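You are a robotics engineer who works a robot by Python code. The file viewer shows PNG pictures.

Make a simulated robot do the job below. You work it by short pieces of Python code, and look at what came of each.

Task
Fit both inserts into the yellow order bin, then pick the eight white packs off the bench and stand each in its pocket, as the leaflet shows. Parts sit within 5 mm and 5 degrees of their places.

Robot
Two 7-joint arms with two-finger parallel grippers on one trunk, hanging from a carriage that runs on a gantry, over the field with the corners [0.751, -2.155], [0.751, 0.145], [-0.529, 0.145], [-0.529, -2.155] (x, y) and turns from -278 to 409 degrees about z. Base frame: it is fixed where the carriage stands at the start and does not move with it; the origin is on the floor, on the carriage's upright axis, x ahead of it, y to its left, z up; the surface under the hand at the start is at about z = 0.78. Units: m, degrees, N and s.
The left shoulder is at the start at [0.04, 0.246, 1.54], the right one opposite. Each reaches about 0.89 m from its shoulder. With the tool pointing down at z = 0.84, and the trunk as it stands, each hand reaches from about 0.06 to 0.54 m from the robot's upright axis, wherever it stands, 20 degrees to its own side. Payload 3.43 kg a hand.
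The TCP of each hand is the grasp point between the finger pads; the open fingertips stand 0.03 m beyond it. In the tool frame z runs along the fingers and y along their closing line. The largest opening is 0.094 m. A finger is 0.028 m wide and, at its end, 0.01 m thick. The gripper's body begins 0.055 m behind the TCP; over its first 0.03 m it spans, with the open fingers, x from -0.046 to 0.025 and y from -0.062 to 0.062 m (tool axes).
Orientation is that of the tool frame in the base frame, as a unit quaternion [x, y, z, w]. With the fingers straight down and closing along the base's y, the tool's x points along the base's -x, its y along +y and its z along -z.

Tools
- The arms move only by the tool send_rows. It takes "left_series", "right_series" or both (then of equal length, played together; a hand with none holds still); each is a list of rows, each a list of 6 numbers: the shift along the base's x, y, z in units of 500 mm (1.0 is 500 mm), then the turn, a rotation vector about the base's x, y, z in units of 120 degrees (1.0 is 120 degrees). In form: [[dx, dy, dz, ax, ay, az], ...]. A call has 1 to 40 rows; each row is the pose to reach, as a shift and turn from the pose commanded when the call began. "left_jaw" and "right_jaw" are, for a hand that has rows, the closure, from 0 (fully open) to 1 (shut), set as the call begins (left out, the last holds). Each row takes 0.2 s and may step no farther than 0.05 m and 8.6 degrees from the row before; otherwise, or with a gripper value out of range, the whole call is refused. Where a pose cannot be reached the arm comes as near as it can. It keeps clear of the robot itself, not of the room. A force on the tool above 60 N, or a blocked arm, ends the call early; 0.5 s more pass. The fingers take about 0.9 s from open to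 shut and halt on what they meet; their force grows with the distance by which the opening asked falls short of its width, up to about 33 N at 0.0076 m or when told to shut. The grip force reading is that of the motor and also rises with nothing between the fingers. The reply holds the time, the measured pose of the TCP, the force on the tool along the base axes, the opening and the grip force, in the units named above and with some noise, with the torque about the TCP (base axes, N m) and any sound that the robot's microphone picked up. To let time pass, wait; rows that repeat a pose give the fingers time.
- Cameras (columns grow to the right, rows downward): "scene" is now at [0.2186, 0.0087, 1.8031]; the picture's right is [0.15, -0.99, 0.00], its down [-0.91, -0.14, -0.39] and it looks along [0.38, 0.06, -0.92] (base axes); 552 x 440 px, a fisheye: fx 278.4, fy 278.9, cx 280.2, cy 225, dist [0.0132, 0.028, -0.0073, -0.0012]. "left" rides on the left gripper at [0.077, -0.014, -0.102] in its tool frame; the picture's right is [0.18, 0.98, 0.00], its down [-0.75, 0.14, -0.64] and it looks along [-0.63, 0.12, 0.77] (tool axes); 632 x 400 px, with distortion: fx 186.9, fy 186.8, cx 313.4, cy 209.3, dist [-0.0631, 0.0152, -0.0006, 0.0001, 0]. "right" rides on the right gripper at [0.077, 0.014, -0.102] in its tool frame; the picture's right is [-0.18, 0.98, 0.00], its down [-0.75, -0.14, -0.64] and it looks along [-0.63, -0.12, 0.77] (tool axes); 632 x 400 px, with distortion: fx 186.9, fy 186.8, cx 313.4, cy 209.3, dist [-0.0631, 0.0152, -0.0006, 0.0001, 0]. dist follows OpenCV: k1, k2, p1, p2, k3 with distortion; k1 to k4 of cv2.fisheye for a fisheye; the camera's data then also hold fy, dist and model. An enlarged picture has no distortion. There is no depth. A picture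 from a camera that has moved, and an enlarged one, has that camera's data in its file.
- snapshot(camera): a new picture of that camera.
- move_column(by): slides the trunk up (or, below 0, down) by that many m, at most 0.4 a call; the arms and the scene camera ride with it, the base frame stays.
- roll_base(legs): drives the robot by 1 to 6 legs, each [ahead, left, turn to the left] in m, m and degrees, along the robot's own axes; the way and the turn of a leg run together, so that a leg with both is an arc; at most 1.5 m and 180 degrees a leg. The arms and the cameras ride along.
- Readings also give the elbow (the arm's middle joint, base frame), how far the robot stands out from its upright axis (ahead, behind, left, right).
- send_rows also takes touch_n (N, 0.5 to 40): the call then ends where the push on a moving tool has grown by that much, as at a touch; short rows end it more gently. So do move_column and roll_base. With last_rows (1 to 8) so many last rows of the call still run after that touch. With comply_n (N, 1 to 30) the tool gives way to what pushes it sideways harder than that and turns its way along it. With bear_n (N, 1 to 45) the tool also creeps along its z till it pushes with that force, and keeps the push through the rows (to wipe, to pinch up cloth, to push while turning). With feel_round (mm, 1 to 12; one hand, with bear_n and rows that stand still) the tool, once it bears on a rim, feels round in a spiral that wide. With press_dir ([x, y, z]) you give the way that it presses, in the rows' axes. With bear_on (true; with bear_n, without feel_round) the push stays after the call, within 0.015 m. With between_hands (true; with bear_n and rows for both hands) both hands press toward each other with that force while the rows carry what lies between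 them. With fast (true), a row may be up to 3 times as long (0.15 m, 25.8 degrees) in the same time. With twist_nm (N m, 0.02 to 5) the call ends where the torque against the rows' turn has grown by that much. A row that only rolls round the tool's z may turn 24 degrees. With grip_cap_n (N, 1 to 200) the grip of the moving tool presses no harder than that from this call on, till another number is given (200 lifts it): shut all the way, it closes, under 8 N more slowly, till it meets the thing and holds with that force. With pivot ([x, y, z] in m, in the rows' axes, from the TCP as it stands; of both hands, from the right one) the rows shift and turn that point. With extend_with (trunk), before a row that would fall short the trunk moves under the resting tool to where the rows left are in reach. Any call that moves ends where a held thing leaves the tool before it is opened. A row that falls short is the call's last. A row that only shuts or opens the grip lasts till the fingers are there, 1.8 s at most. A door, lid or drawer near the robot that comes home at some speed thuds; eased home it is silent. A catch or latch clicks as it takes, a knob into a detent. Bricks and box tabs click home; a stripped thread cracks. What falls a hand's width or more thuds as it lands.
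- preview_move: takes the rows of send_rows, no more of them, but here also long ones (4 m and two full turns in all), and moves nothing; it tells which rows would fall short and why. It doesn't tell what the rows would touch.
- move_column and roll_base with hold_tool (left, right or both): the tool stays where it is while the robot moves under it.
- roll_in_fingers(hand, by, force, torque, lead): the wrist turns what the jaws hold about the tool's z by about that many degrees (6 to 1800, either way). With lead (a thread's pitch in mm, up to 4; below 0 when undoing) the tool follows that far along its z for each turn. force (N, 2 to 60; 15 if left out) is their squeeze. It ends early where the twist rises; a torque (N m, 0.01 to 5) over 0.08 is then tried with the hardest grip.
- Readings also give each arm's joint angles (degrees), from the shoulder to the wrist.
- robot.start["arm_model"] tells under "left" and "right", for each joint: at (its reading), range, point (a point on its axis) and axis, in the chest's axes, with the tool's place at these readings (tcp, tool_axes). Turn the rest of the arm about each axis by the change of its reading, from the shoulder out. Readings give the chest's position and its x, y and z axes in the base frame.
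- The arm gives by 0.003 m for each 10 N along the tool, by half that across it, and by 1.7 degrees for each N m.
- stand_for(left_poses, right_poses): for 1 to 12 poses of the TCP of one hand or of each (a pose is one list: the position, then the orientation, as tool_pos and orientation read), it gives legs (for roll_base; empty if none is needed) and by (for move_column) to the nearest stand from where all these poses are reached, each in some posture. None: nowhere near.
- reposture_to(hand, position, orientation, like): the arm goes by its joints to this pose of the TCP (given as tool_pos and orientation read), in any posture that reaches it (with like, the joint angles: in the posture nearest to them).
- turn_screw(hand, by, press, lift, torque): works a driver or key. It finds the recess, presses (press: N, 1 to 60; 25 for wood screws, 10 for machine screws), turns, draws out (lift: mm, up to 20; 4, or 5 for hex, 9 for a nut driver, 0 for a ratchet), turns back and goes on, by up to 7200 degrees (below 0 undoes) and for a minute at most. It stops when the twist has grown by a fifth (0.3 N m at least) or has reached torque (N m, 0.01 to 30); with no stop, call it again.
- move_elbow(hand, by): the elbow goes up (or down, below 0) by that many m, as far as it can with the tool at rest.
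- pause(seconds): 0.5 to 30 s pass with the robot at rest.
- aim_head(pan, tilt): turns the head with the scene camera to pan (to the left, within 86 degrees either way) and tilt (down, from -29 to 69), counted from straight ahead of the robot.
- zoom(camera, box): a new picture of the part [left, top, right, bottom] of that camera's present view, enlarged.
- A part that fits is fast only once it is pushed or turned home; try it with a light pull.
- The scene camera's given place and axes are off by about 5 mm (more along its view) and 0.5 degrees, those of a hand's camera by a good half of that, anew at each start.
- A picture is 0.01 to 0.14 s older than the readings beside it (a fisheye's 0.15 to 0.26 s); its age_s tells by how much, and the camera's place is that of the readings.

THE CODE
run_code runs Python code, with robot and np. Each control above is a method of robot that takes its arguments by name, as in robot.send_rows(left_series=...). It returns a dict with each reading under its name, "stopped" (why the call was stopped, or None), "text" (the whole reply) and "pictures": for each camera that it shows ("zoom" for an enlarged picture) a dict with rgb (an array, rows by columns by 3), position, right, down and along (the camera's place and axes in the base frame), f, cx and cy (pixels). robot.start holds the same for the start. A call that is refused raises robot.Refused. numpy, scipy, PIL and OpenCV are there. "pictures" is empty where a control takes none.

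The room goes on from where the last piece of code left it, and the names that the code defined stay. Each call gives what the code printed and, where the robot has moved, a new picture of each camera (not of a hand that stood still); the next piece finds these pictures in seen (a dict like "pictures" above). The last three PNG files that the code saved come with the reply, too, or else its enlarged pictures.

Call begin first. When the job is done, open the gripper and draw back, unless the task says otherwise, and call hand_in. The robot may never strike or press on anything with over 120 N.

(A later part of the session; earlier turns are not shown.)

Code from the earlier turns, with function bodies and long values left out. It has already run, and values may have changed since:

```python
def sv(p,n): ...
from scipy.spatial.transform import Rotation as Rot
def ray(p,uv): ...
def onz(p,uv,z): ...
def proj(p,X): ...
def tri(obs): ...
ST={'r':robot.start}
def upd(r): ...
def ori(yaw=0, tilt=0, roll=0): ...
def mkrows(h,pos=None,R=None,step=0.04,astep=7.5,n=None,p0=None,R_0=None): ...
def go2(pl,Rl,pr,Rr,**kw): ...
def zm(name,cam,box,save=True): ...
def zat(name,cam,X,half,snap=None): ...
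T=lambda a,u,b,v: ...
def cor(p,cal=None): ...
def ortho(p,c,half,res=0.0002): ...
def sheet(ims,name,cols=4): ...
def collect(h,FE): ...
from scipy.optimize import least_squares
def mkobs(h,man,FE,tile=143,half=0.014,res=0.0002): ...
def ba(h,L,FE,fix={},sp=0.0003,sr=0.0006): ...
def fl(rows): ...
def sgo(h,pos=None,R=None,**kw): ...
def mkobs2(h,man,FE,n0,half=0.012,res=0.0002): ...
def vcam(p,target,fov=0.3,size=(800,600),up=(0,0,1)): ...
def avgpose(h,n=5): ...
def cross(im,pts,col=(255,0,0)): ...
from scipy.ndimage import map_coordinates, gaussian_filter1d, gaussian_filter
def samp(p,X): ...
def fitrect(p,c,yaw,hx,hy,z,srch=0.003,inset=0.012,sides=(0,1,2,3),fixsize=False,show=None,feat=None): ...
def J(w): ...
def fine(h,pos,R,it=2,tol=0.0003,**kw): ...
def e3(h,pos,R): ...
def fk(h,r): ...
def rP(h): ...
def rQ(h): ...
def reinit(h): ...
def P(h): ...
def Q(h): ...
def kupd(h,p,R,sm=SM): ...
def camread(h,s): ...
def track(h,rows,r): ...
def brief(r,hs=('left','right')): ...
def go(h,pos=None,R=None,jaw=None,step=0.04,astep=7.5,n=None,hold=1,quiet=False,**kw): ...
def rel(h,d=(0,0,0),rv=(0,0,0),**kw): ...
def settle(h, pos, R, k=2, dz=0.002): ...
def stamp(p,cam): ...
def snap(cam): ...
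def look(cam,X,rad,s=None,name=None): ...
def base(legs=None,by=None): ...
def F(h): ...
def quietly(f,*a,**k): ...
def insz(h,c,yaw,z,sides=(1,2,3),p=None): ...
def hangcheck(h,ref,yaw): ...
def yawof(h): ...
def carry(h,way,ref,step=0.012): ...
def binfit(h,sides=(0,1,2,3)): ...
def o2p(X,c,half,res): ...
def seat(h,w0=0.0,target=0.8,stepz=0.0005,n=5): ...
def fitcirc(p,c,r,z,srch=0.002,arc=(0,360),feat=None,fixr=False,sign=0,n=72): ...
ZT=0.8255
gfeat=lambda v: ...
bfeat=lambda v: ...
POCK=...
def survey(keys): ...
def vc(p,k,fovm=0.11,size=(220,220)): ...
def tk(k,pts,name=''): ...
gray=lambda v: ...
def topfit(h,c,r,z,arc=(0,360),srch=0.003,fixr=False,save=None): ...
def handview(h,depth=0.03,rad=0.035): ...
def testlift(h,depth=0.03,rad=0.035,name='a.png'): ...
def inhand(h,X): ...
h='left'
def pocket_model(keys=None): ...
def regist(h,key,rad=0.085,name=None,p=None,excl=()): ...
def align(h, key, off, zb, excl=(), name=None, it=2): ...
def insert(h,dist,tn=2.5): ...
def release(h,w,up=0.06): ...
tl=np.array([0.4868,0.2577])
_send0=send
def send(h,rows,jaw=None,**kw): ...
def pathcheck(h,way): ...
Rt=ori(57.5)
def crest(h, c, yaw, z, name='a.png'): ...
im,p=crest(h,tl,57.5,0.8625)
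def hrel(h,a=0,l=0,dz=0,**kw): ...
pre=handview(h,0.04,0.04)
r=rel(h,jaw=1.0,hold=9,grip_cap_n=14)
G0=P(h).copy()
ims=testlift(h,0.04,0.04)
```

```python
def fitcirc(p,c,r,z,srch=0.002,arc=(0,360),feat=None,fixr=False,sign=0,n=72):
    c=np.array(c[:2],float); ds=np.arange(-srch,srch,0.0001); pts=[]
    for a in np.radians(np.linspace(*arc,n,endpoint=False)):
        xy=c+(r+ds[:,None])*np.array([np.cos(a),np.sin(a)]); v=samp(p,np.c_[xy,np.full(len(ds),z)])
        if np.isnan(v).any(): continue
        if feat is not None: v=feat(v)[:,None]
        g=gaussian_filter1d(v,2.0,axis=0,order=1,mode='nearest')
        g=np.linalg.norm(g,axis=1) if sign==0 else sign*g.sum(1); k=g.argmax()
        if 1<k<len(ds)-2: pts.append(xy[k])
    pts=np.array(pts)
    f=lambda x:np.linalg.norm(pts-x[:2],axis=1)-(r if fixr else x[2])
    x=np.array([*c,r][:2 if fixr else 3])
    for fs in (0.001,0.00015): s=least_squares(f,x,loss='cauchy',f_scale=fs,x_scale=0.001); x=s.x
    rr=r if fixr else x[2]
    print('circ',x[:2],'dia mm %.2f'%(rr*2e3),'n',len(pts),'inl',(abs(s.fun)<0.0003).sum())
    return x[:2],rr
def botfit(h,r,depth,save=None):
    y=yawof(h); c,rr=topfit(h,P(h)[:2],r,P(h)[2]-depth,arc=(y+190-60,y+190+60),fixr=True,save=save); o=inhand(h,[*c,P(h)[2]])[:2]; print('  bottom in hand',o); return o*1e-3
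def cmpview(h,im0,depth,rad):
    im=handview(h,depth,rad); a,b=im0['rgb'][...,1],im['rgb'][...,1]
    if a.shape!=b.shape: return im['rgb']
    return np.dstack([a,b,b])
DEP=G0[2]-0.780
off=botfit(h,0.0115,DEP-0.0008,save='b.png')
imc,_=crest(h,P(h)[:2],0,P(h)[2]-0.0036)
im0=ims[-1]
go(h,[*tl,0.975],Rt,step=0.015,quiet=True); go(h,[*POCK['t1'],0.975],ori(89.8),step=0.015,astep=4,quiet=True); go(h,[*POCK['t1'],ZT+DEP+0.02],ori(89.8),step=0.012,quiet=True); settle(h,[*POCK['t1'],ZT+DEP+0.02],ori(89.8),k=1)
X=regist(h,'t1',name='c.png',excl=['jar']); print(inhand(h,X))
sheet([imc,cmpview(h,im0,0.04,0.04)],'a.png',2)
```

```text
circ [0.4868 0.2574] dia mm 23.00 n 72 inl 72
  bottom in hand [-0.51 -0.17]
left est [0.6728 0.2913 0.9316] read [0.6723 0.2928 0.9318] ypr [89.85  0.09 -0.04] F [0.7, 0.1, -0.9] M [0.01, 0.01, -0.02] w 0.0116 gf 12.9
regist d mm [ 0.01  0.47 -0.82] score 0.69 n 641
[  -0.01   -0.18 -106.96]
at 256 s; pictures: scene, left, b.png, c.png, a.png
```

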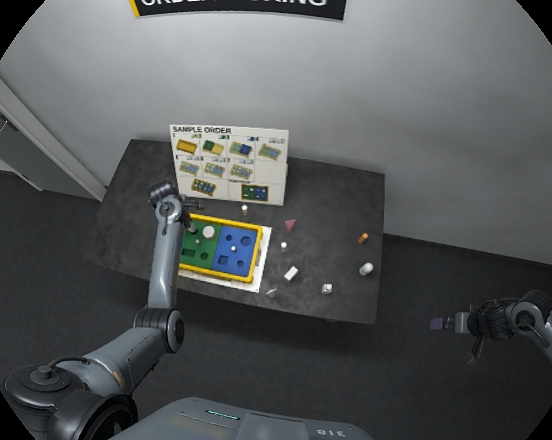

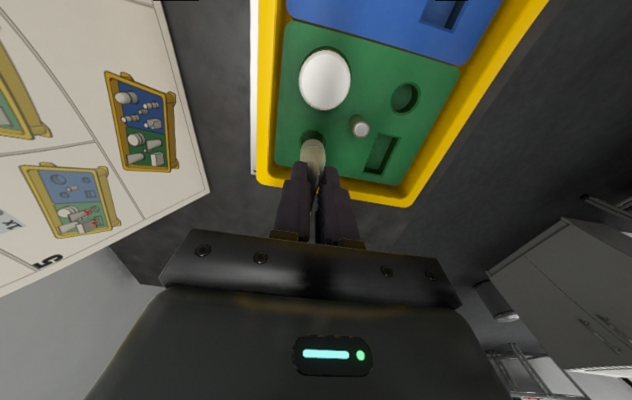

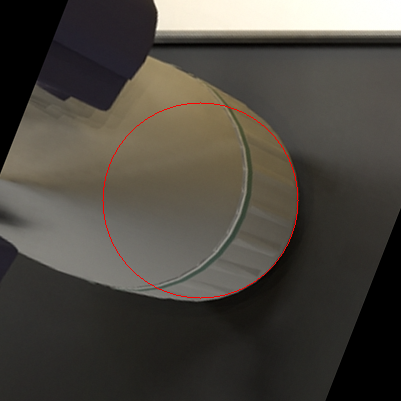

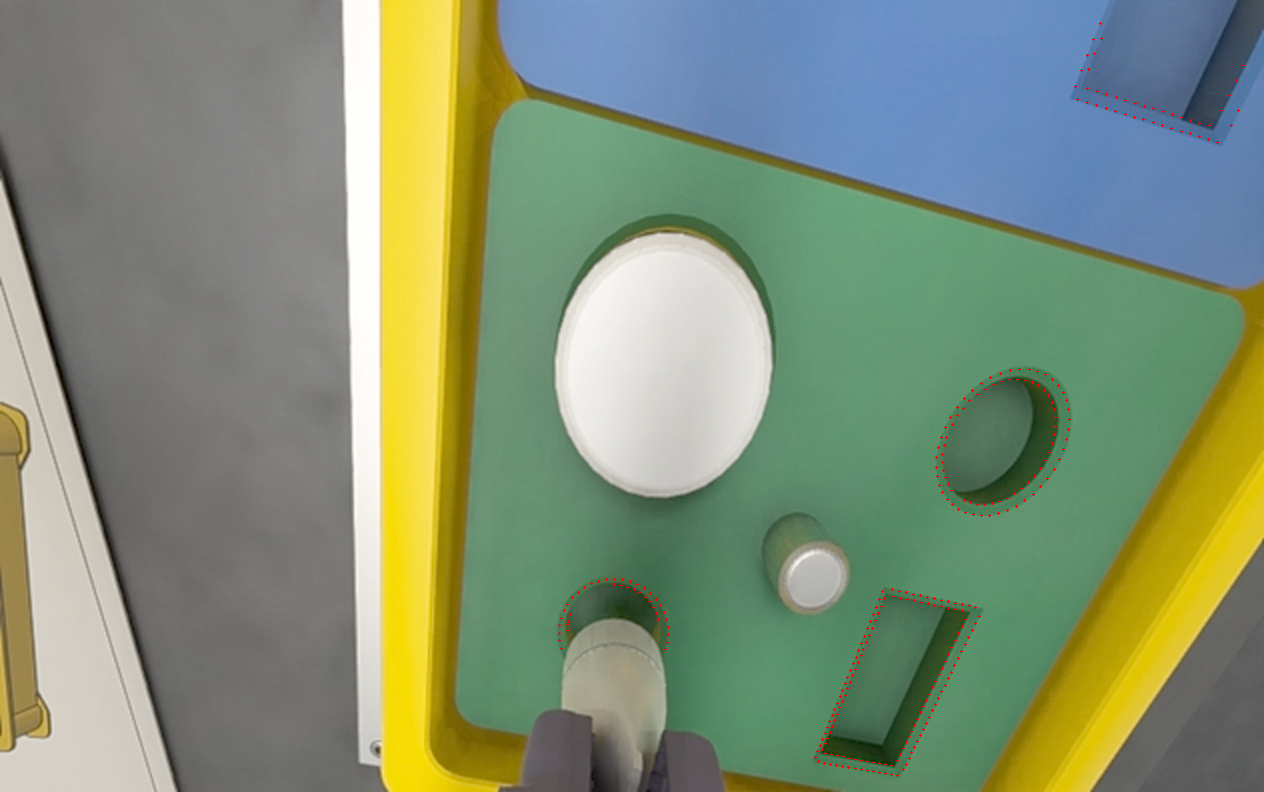

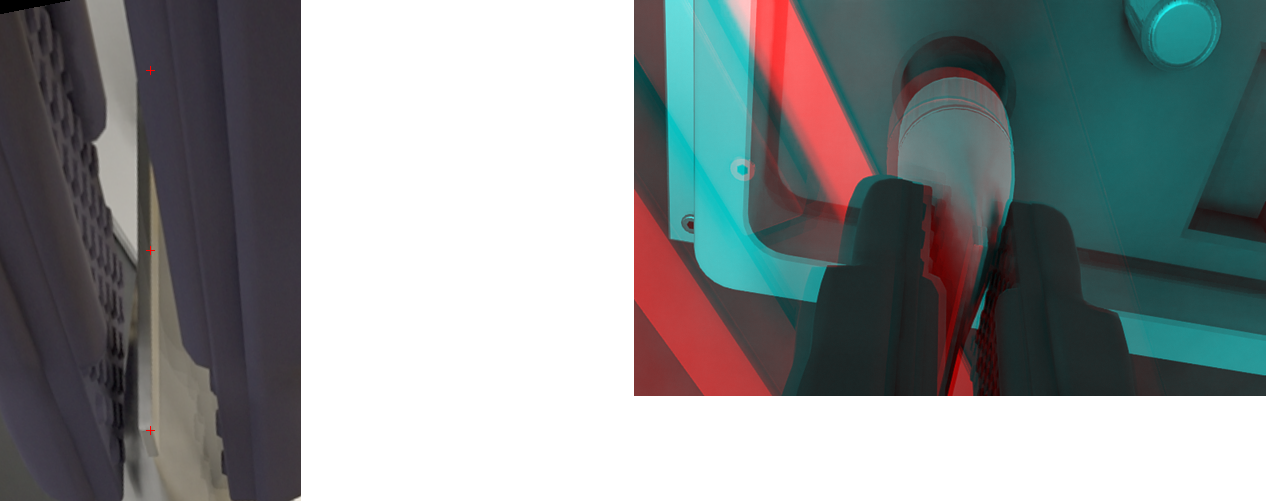

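```python
def handview(h,depth=None,rad=None):
    return stamp(robot.zoom(camera=h,box=[252,125,378,204])['pictures']['zoom'],h)
off2=botfit(h,0.0115,DEP-0.0008); im0=handview(h)
X=align(h,'t1',off2,ZT+DEP+0.005,excl=['jar'])
insert(h,0.029,tn=2.0); print('bottom z',P(h)[2]-DEP-(X[2]-ZT))
sheet([handview(h)['rgb'],cmpview(h,im0,0,0)],'a.png',2)
```

```text
circ [0.673  0.2906] dia mm 23.00 n 72 inl 72
  bottom in hand [-0.67 -0.17]
regist d mm [ 0.03  0.47 -0.8 ] score 0.69 n 641
  correct mm [0.03 0.66] dz -15.9
regist d mm [ 0.3  -0.3   0.78] score 0.71 n 615
  correct mm [ 0.43 -0.98] dz 1.2
went down mm 24.5 TCP z 0.8928 stopped [0.1, 0.1, 0.0]
  F [ 0.06 -0.02  0.54] M [0.01, -0.03, 0.0] w 0.0116
bottom z 0.8059316793525028
at 264 s; pictures: scene, left, a.png
```

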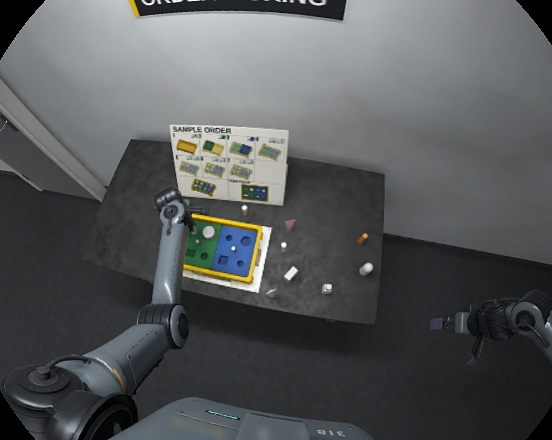

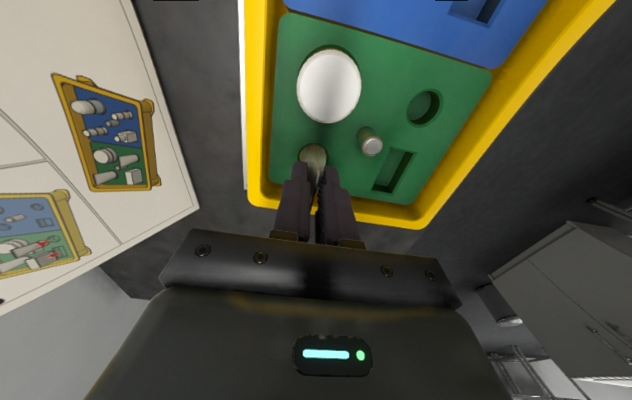

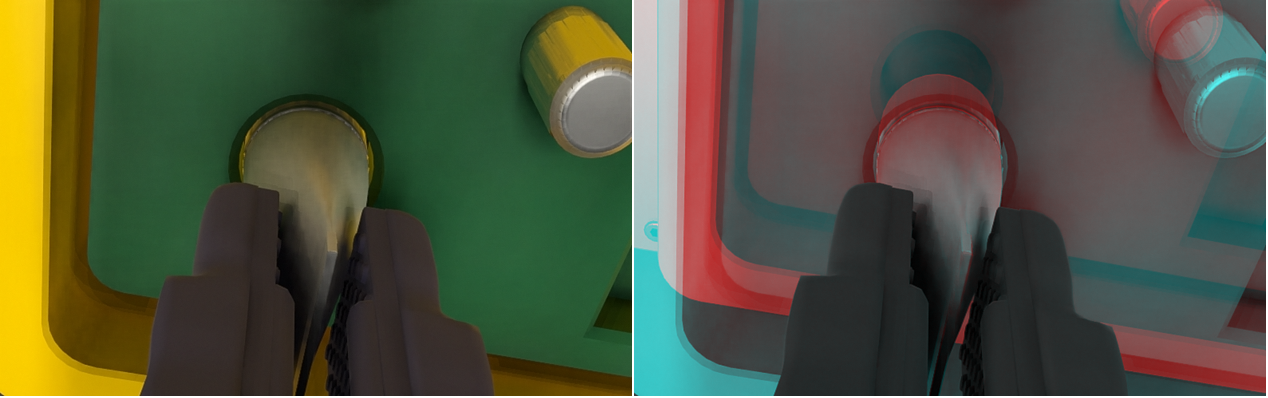

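```python
release(h,0.030,0.05)
im,p=crest(h,P(h)[:2],90,0.8885); sheet([im,p['rgb']],'a.png',2); print(P(h),yawof(h))
rel(h,(0,0,0.04),quiet=True)
tr=np.array([0.5147,-0.026])
pathcheck(h,[([0.6,0.1,0.98],20),([*tr,0.98],-53.8),([*tr,0.866],-53.8),([*tr,0.98],-53.8),([*POCK['t2'],0.98],-90),([*POCK['t2'],0.89],-90)])
pathcheck(h,[([*tr,0.98],126.2),([*tr,0.866],126.2),([*tr,0.98],126.2),([*POCK['t2'],0.98],90),([*POCK['t2'],0.89],90)])
```

```text
seat F [-0.2  -0.15  0.27]
  open 0.0297 [0.07 0.12 0.03]
[0.6735 0.2914 0.9425] 89.99954149254359
path: every row is in reach
path: every row is in reach
at 270 s; pictures: scene, left, a.png
```

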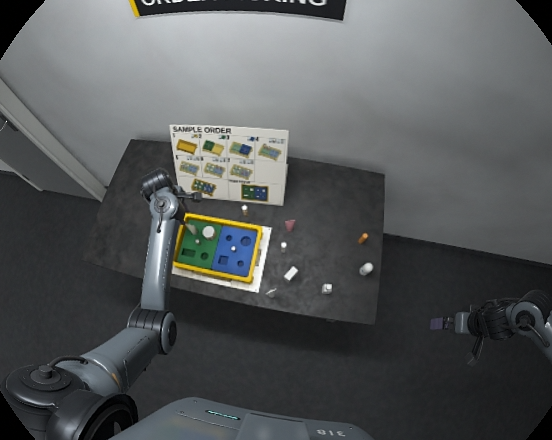

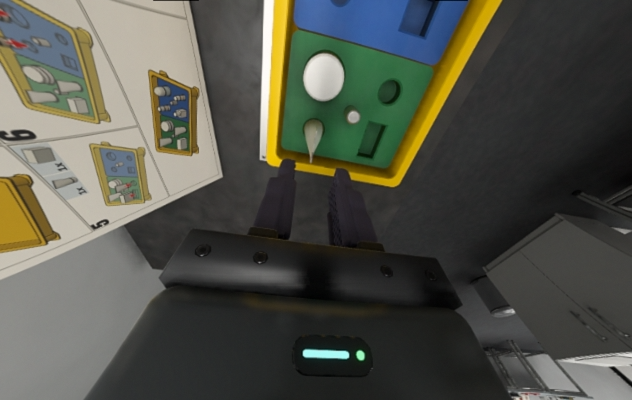

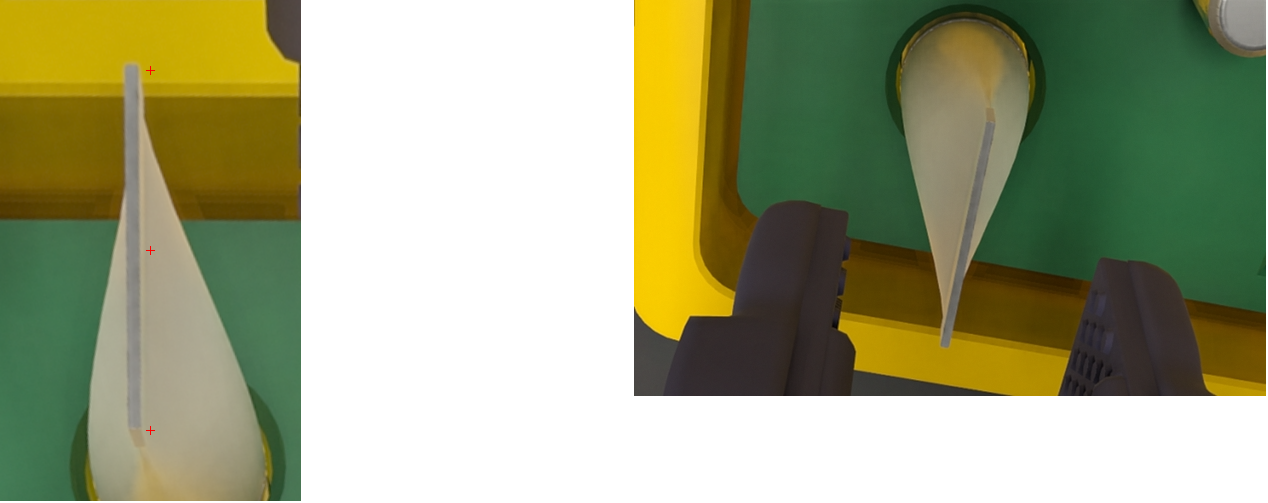

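```python
Rt=ori(-53.8)
go(h,[0.6,0.1,0.98],ori(20),jaw=J(0.035),quiet=True,grip_cap_n=200); go(h,[*tr,0.98],Rt,quiet=True); go(h,[*tr,0.905],Rt,quiet=True); settle(h,[*tr,0.905],Rt,k=2)
im,p=crest(h,tr,0,0.8625); sheet([im,p['rgb']],'a.png',2)
```

```text
left est [ 0.5147 -0.026   0.9049] read [ 0.5145 -0.0258  0.9047] ypr [-53.75   0.01   0.02] F [0.2, -0.2, -0.4] M [0.01, 0.02, 0.0] w 0.0346 gf 0.1
at 278 s; pictures: scene, left, a.png
```

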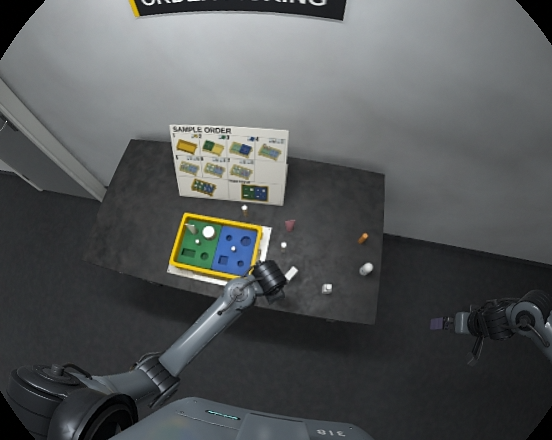

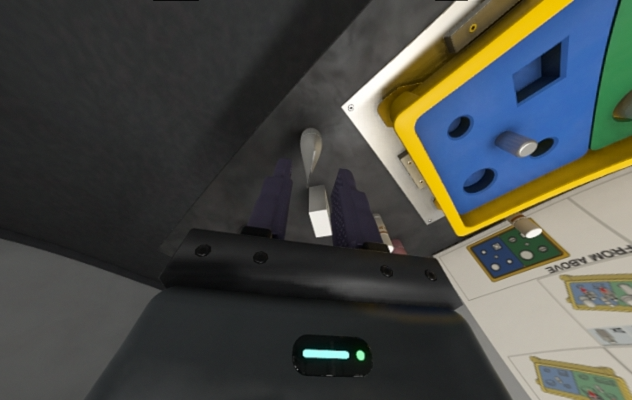

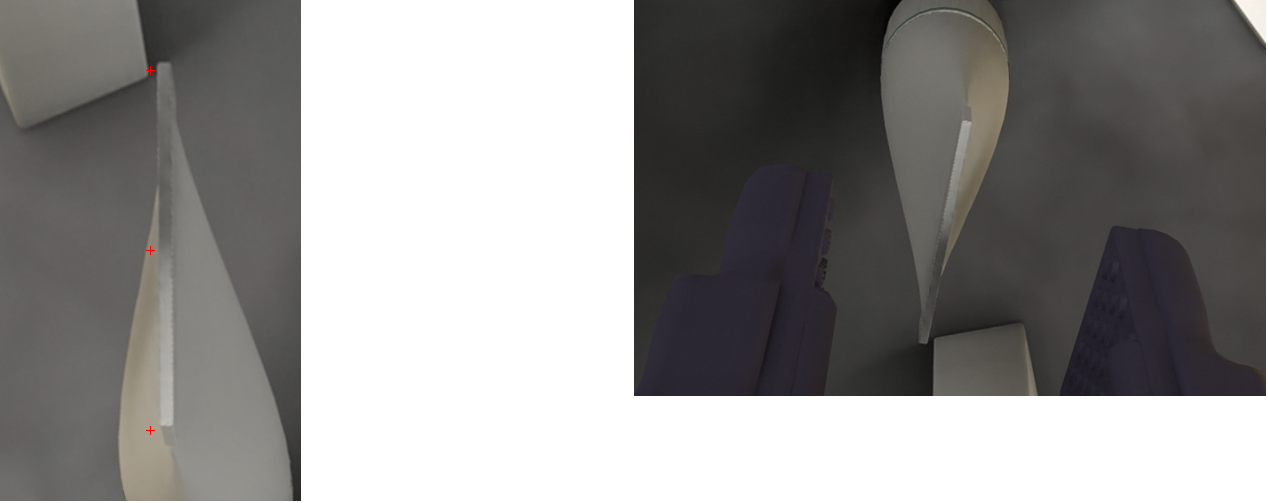

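```python
r=hrel(h,0.0006,-0.0017,0,rv=(0,0,0.45),quiet=True)
r=hrel(h,0,0,0.8665-P(h)[2],touch_n=2.5)
assert not r['stopped']
pre=handview(h)
r=rel(h,jaw=J(0.02),hold=3,quiet=True)
r=rel(h,jaw=1.0,hold=9,grip_cap_n=14); print(F(h))
G0=P(h).copy(); DEP=G0[2]-0.780
ims=testlift(h); sv(pre,'b.png'); off=botfit(h,0.0115,DEP-0.0008)
```

```text
left est [ 0.5139 -0.0272  0.8671] read [ 0.515  -0.0272  0.8695] ypr [-53.43   0.09   0.07] F [0.1, 0.9, 0.0] M [0.01, -0.03, 0.02] w 0.0346 gf 0.0
left est [ 0.5139 -0.0272  0.8671] read [ 0.5153 -0.0272  0.8694] ypr [-53.43   0.09   0.07] F [0.4, 0.1, -0.3] M [-0.01, -0.01, 0.02] w 0.0099 gf 11.6
[ 0.1   0.02 -0.12]
lift 0.8701 [-0.34 -0.22 -0.28] 0.0099 11.3 
lift 0.8823 [-0.21 -0.09 -0.71] 0.0099 11.2 
circ [ 0.5127 -0.0266] dia mm 23.00 n 72 inl 72
  bottom in hand [-1.07 -0.5 ]
at 287 s; pictures: scene, left, a.png, b.png
```

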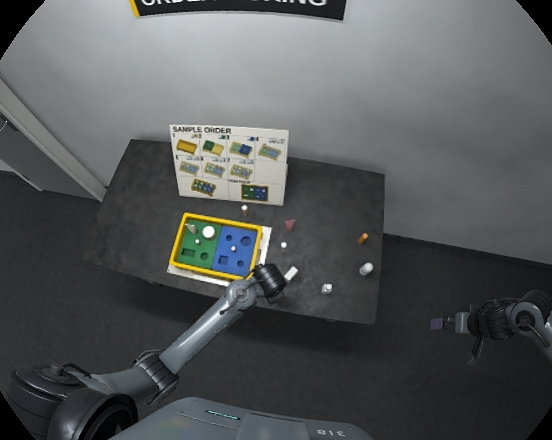

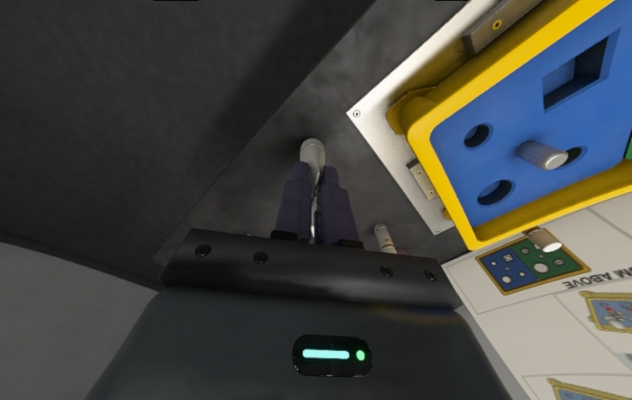

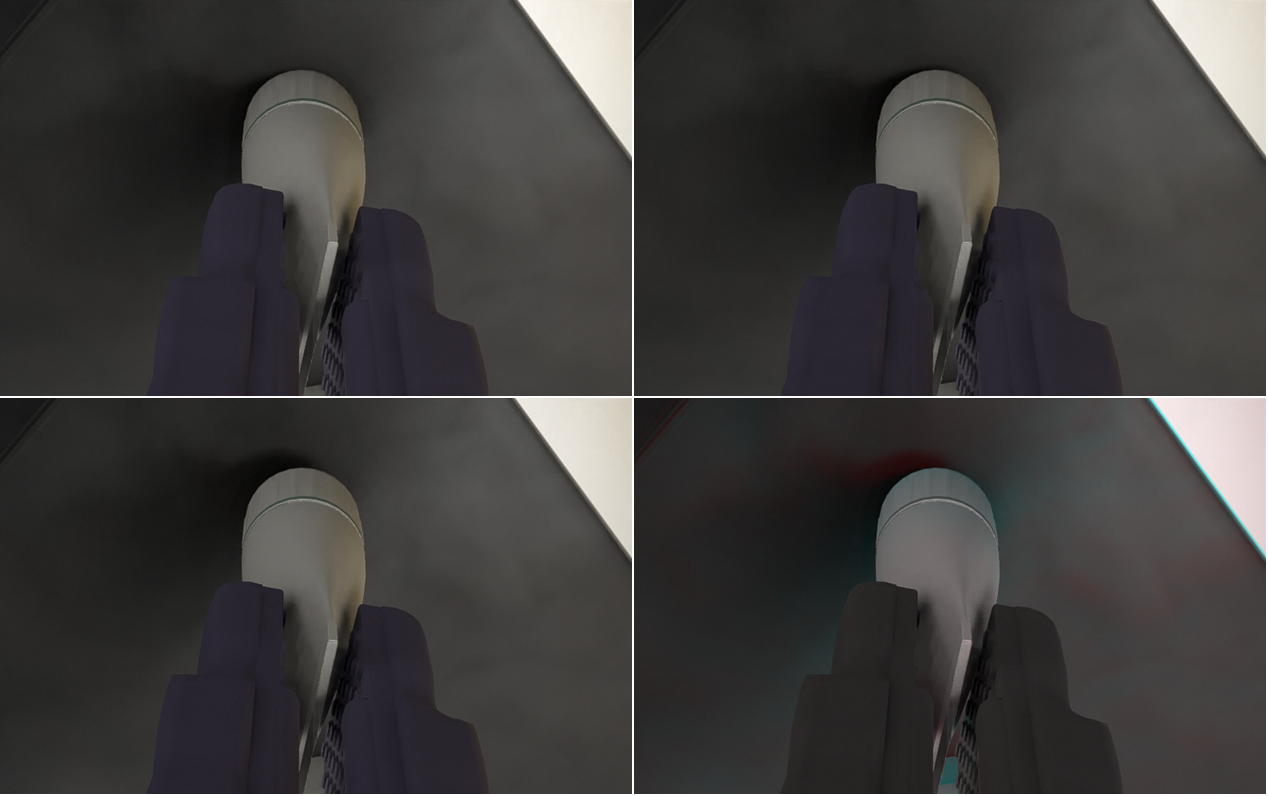

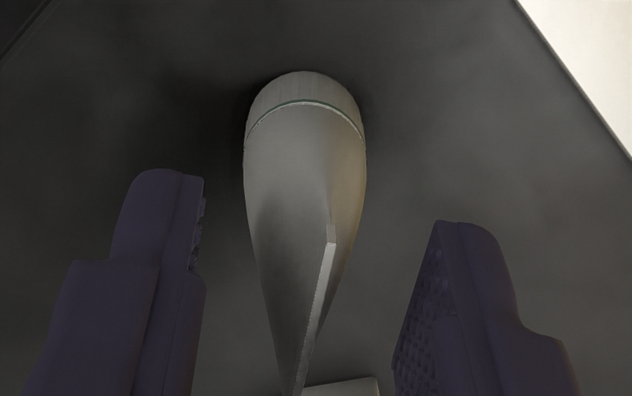

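```python
im0=ims[-1]; DEP+=0.001; Rp=ori(-90.2)
go(h,[*P(h)[:2],0.98],None,step=0.015,quiet=True); go(h,[*POCK['t2'],0.98],Rp,step=0.015,astep=4,quiet=True); go(h,[*POCK['t2'],ZT+DEP+0.02],Rp,step=0.012,quiet=True); settle(h,[*POCK['t2'],ZT+DEP+0.02],Rp,k=1)
off2=botfit(h,0.0115,DEP-0.0008); c1=cmpview(h,im0,0,0)
assert np.linalg.norm(off2-off)<0.0015
X=align(h,'t2',off2,ZT+DEP+0.005,excl=['jar','t1'],name='c.png')
insert(h,0.029,tn=2.0); print('bottom z',P(h)[2]-DEP-(X[2]-ZT))
sheet([handview(h)['rgb'],c1,cmpview(h,im0,0,0)],'a.png',2)
```

```text
left est [0.591  0.2289 0.9334] read [0.591  0.2286 0.9328] ypr [-90.28   0.09  -0.  ] F [0.1, 0.9, -0.3] M [0.01, -0.01, 0.0] w 0.0099 gf 11.9
circ [0.5905 0.2296] dia mm 23.00 n 72 inl 72
  bottom in hand [-0.7  -0.52]
regist d mm [0.1  0.61 0.23] score 0.85 n 309
  correct mm [ 0.62 -0.  ] dz -14.6
regist d mm [-0.02  1.07  1.31] score 0.88 n 300
  correct mm [-0.14  0.94] dz 1.4
went down mm 24.5 TCP z 0.8955 stopped [-0.4, -0.1, -0.3]
  F [-0.23  0.15  0.  ] M [0.02, 0.0, 0.02] w 0.0102
bottom z 0.8060698036346619
at 304 s; pictures: scene, left, c.png, a.png
```

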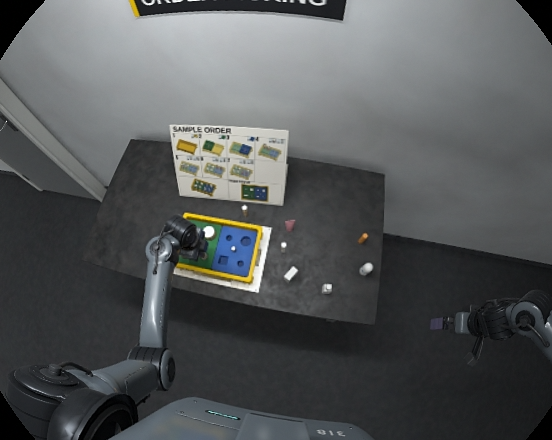

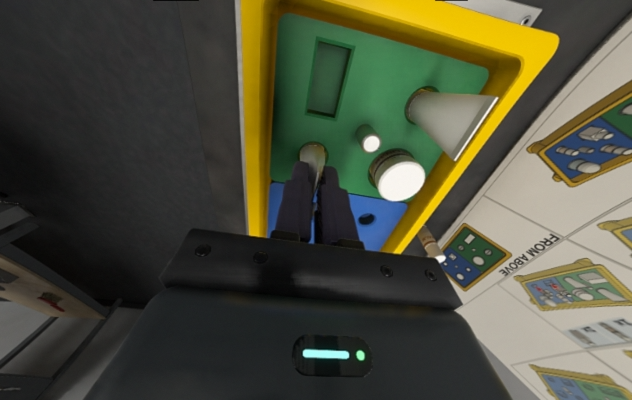

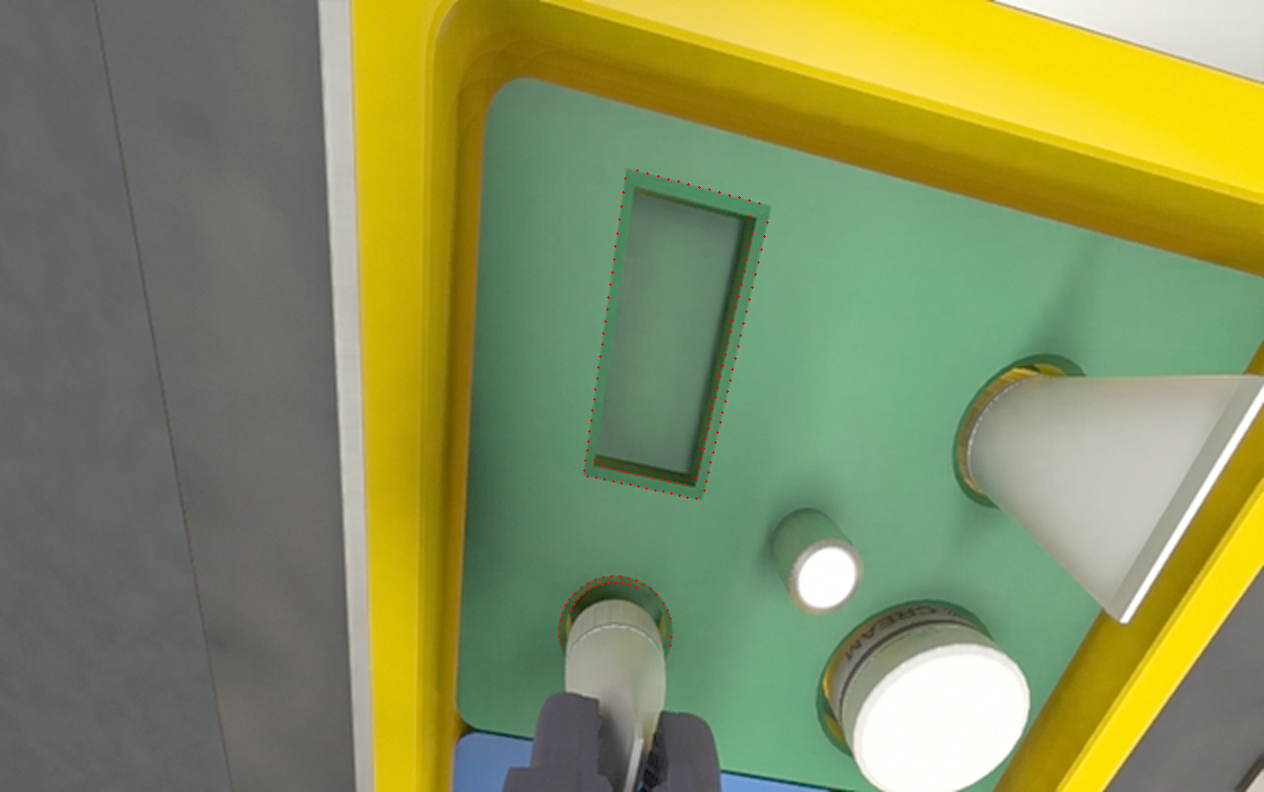

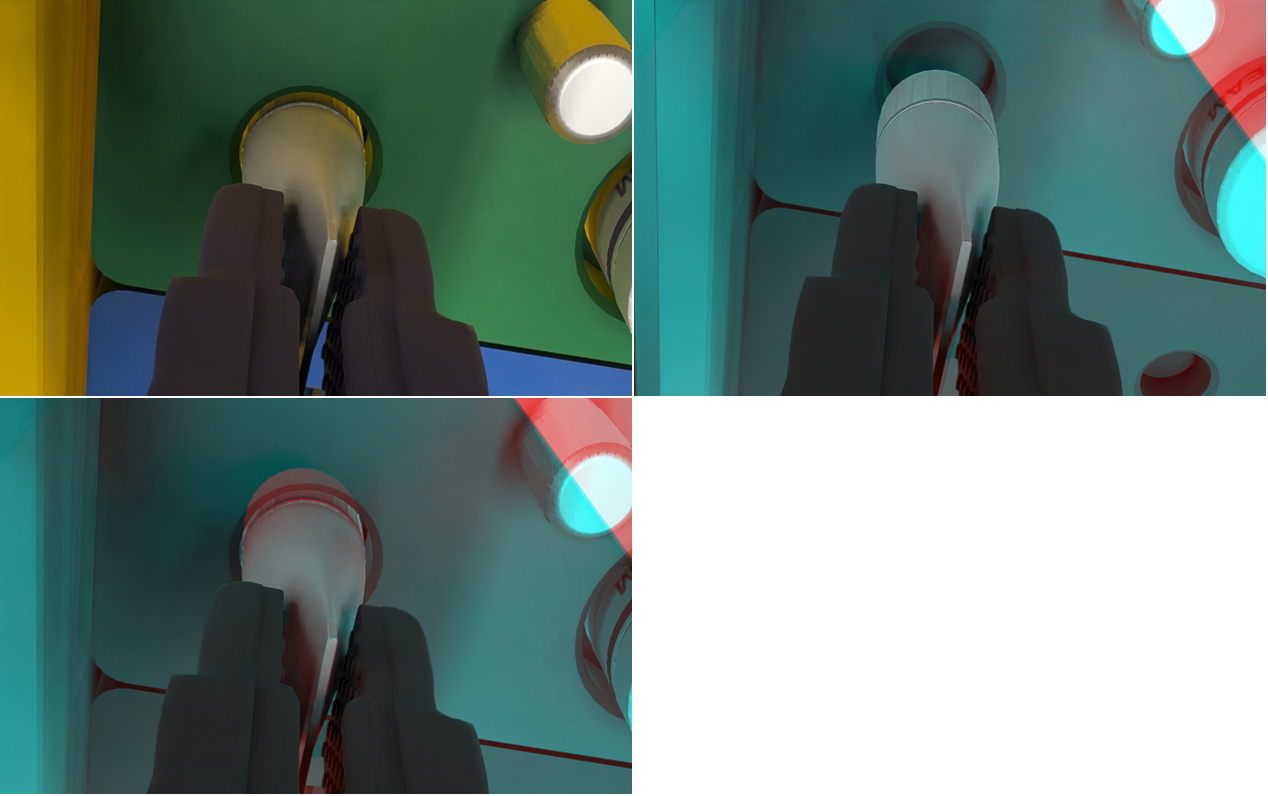

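```python
release(h,0.030,0.05)
im,p=crest(h,P(h)[:2],90,0.8885); sheet([im,p['rgb']],'b.png',2); print(P(h),yawof(h))
rel(h,(0,0,0.035),quiet=True)
sp=np.array([0.589,-0.078]); Rt=ori(-31)
go(h,[*sp,0.98],Rt,jaw=J(0.044),quiet=True,grip_cap_n=200); go(h,[*sp,0.89],Rt,quiet=True); settle(h,[*sp,0.89],Rt,k=2)
p=look(h,[*sp,0.83],0.04); q=cor(p)
c,y,hs=fitrect(q,sp,-31,0.023,0.0105,0.836,srch=0.0025,inset=0.003,feat=gray); print(inhand(h,[*c,0.836]))
im=ortho(q,[*c,0.836],0.035,0.00015)
cs_=np.array([c+Rot.from_euler('z',y,degrees=True).apply([a*hs[0],b*hs[1],0])[:2] for a,b in[(1,1),(1,-1),(-1,-1),(-1,1)]])
sheet([cross(im,o2p(cs_,c,0.035,0.00015)),p['rgb']],'a.png',2)
```

```text
seat F [-0.1  -0.31 -0.13]
  open 0.0305 [ 0.05 -0.02  0.03]
[0.5906 0.2288 0.9442] -90.48631507371825
left est [ 0.5889 -0.0779  0.8898] read [ 0.5883 -0.0774  0.889 ] ypr [-30.94   0.01   0.02] F [-0.4, -0.2, 0.2] M [-0.05, -0.05, 0.02] w 0.0442 gf 0.2
rect c [ 0.5878 -0.0793] yaw -30.95 size mm [46.1959 21.6447] n 88 inl 88
[ -0.2   -1.75 -53.8 ]
at 315 s; pictures: scene, left, b.png, a.png
```

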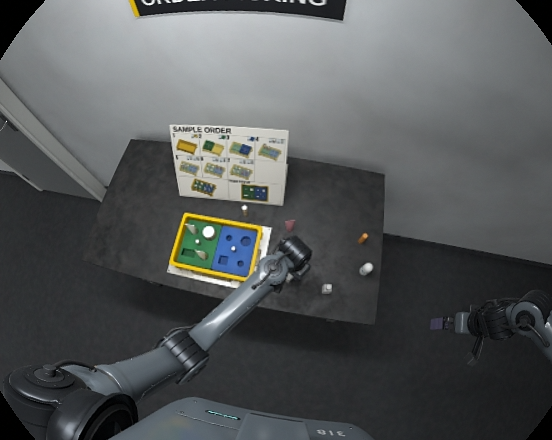

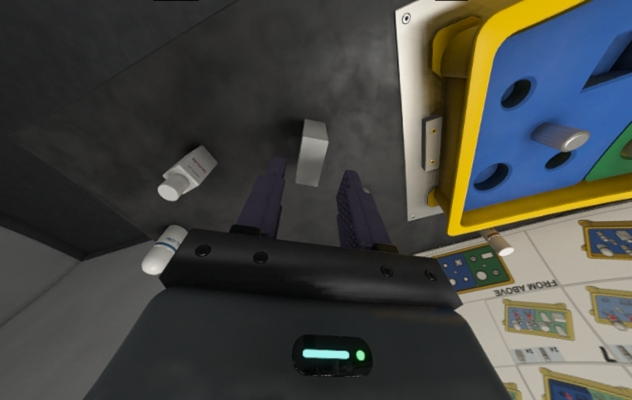

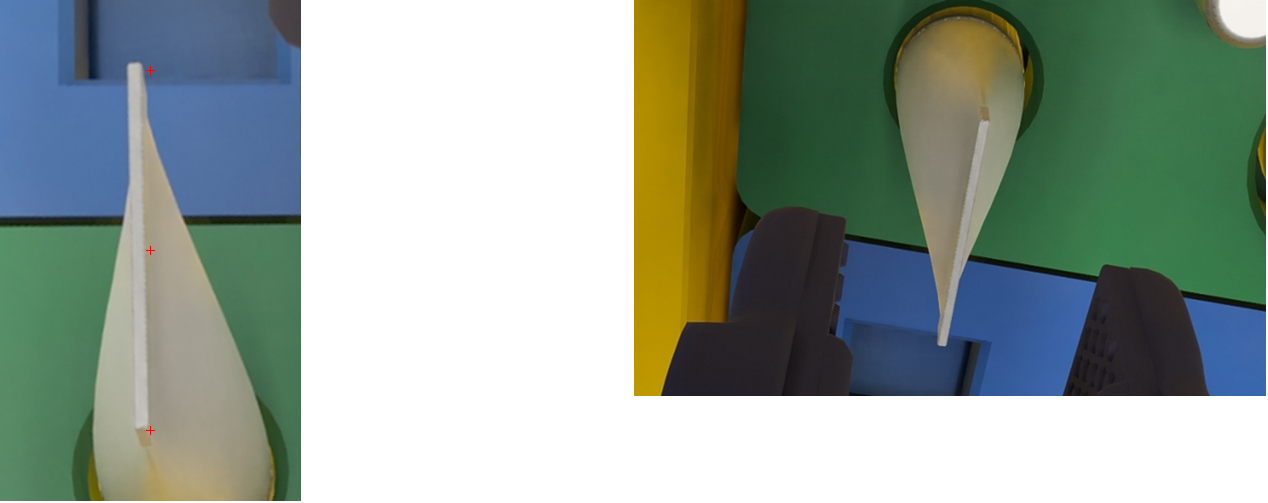

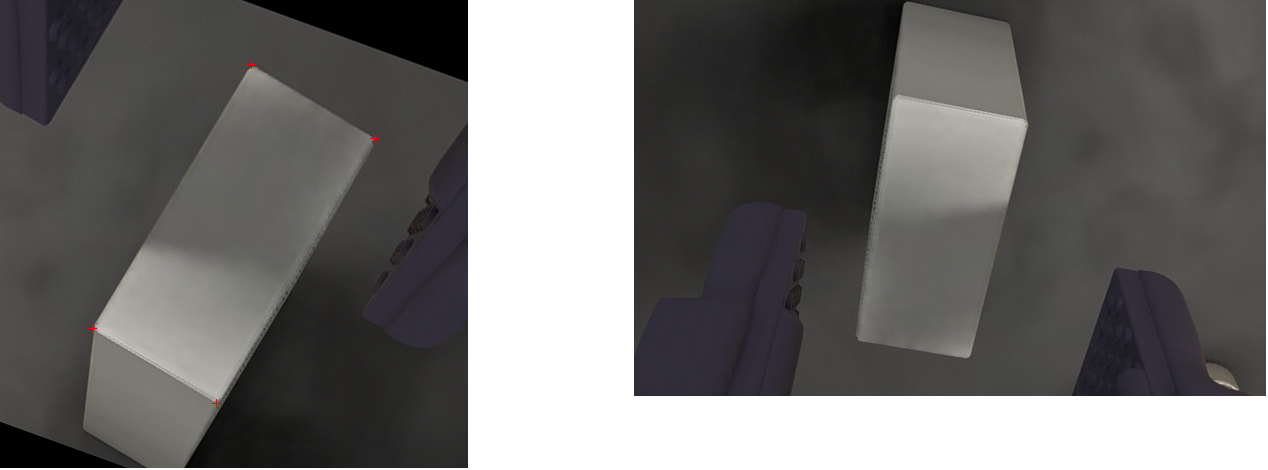

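```python
r=hrel(h,-0.0002,-0.0017,0,quiet=True)
r=hrel(h,0,0,0.842-P(h)[2],touch_n=2.5)
assert not r['stopped']
pre=handview(h)
r=rel(h,jaw=J(0.03),hold=3,quiet=True)
r=rel(h,jaw=1.0,hold=9,grip_cap_n=16); print(F(h))
G0=P(h).copy(); DEP=G0[2]-0.780
ims=testlift(h); sv(pre,'b.png')
def boxin(h,hx,hy,dz,sides=(0,2),save=None,srch=0.0025):
    z=P(h)[2]-dz; p=look(h,[*P(h)[:2],z],0.035); q=cor(p)
    c,y,hs=fitrect(q,P(h)[:2],yawof(h),hx,hy,z,srch=srch,inset=0.003,feat=gray,sides=sides); o=inhand(h,[*c,z]); print('  in hand',o,'dyaw %.2f'%(y-yawof(h)))
    if save:
        Rz=Rot.from_euler('z',yawof(h),degrees=True); a=np.arange(0.03,-0.03001,-0.0001); b=np.arange(0.02,-0.02001,-0.0001); A,B=np.meshgrid(a,b,indexing='ij')
        X=np.r_[P(h)[:2],z]+Rz.apply(np.c_[A.ravel(),B.ravel(),np.zeros(A.size)]); im=np.nan_to_num(samp(q,X.reshape(*A.shape,3))); im=(255*(im/255)**0.7).astype(np.uint8)
        return cross(im,[(200+sy*hy*1e4,300+sx*hx*1e4) for sx in(-1,1) for sy in(-1,1)]+[(200,300)])
sheet([boxin(h,0.023,0.0108,DEP-0.056,save=1,sides=(0,1,2)),boxin(h,0.023,0.0108,DEP,sides=(2,),save=1)],'c.png',2)
```

```text
left est [ 0.5884 -0.0791  0.8421] read [ 0.5892 -0.0786  0.8426] ypr [-30.86   0.02   0.06] F [-0.5, -0.1, -0.7] M [0.01, -0.02, -0.01] w 0.0442 gf 0.1
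left est [ 0.5884 -0.0791  0.8421] read [ 0.5893 -0.0788  0.8427] ypr [-30.86   0.02   0.06] F [-0.2, -0.5, 0.2] M [0.0, 0.0, 0.02] w 0.0211 gf 15.0
[ 0.11 -0.08  0.07]
lift 0.845 [-0.21  0.11 -0.52] 0.0211 14.9 
lift 0.857 [-0.11 -0.05 -0.12] 0.0211 14.7 
rect c [ 0.5884 -0.0789] yaw -31.05 size mm [46.1742 21.6   ] n 74 inl 60
  in hand [-0.51  0.19 -6.14] dyaw -0.23
rect c [ 0.5878 -0.0805] yaw -30.97 size mm [46.  21.6] n 25 inl 25
  in hand [ -0.18  -1.51 -62.14] dyaw -0.15
at 325 s; pictures: scene, left, a.png, b.png, c.png
```

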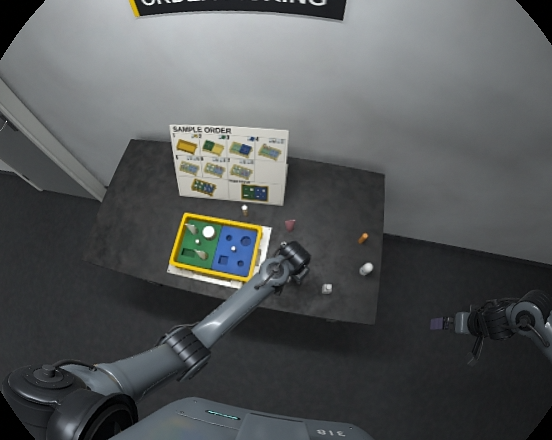

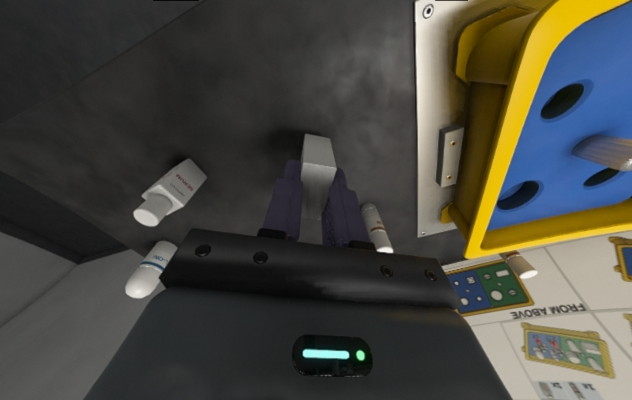

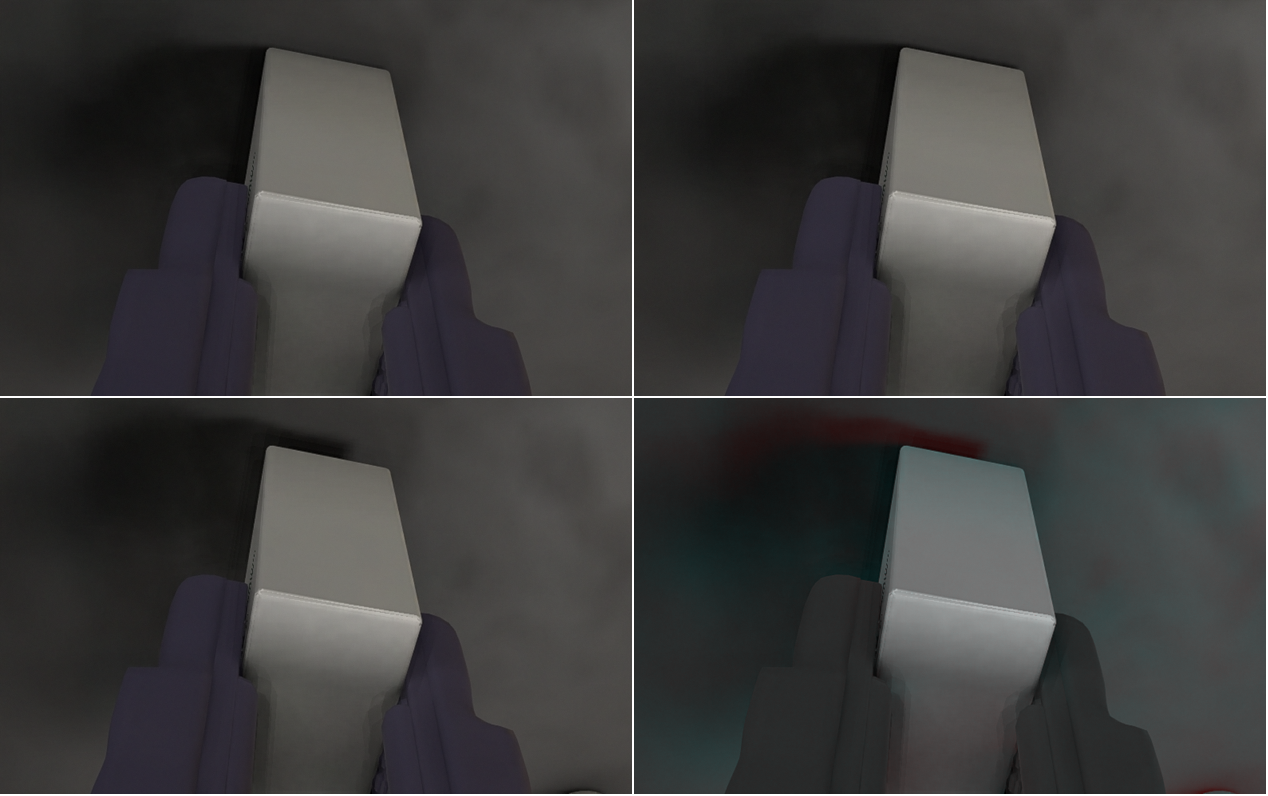

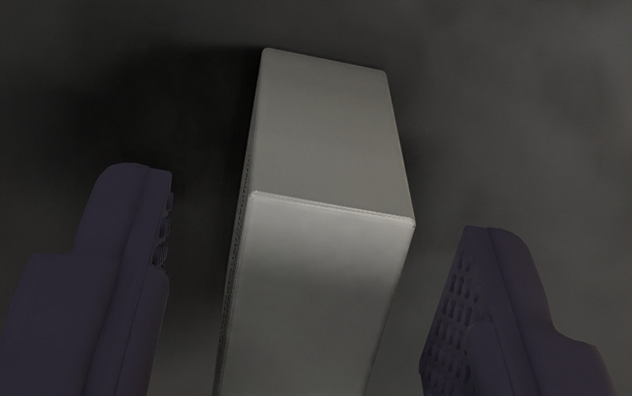

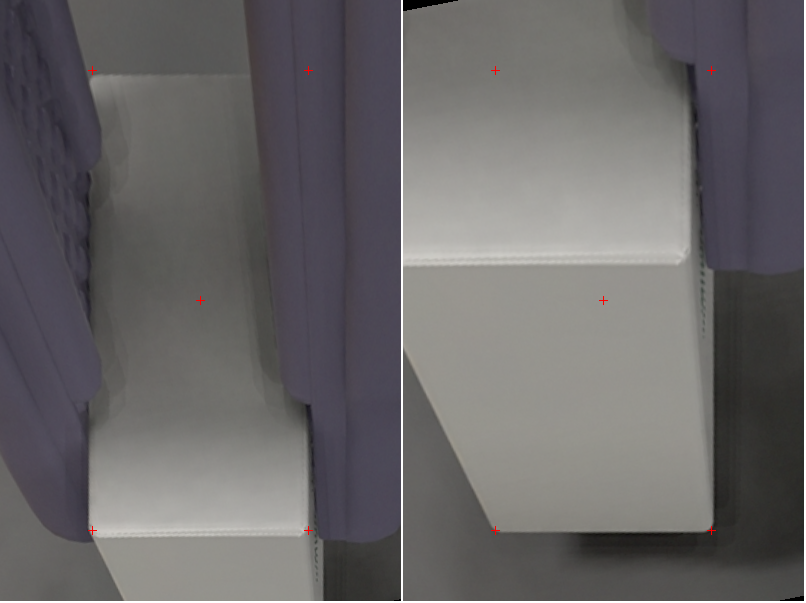

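```python
im0=ims[-1]; Rp=ori(-90.0); off=np.array([-0.0003,-0.0001])
go(h,[*P(h)[:2],0.975],None,step=0.015,quiet=True); go(h,[*POCK['soap'],0.975],Rp,step=0.018,astep=4,quiet=True); go(h,[*POCK['soap'],ZT+DEP+0.025],Rp,step=0.012,quiet=True); settle(h,[*POCK['soap'],ZT+DEP+0.025],Rp,k=2)
c1=cmpview(h,im0,0,0)
X=regist(h,'soap',excl=['jar','t1','t2'],name='c.png',rad=0.06); print(inhand(h,X))
p=look(h,[0.6317,0.30,ZT],0.09); c,y,_=fitrect(cor(p),[0.6317,0.2598],-0.2,0.0822,0.0655,ZT,srch=0.002,sides=(1,2),feat=gfeat,fixsize=True)
sheet([handview(h)['rgb'],c1],'a.png',2)
```

```text
left est [0.5907 0.291  0.9127] read [0.5895 0.291  0.9131] ypr [-90.    -0.02  -0.02] F [0.3, -0.2, -1.6] M [0.01, 0.0, -0.02] w 0.0211 gf 15.2
regist d mm [0.72 0.95 1.45] score 0.70 n 108
[ -0.95   1.01 -85.78]
rect c [0.6333 0.2604] yaw -0.07 size mm [164.4 131. ] n 50 inl 46
at 335 s; pictures: scene, left, c.png, a.png
```

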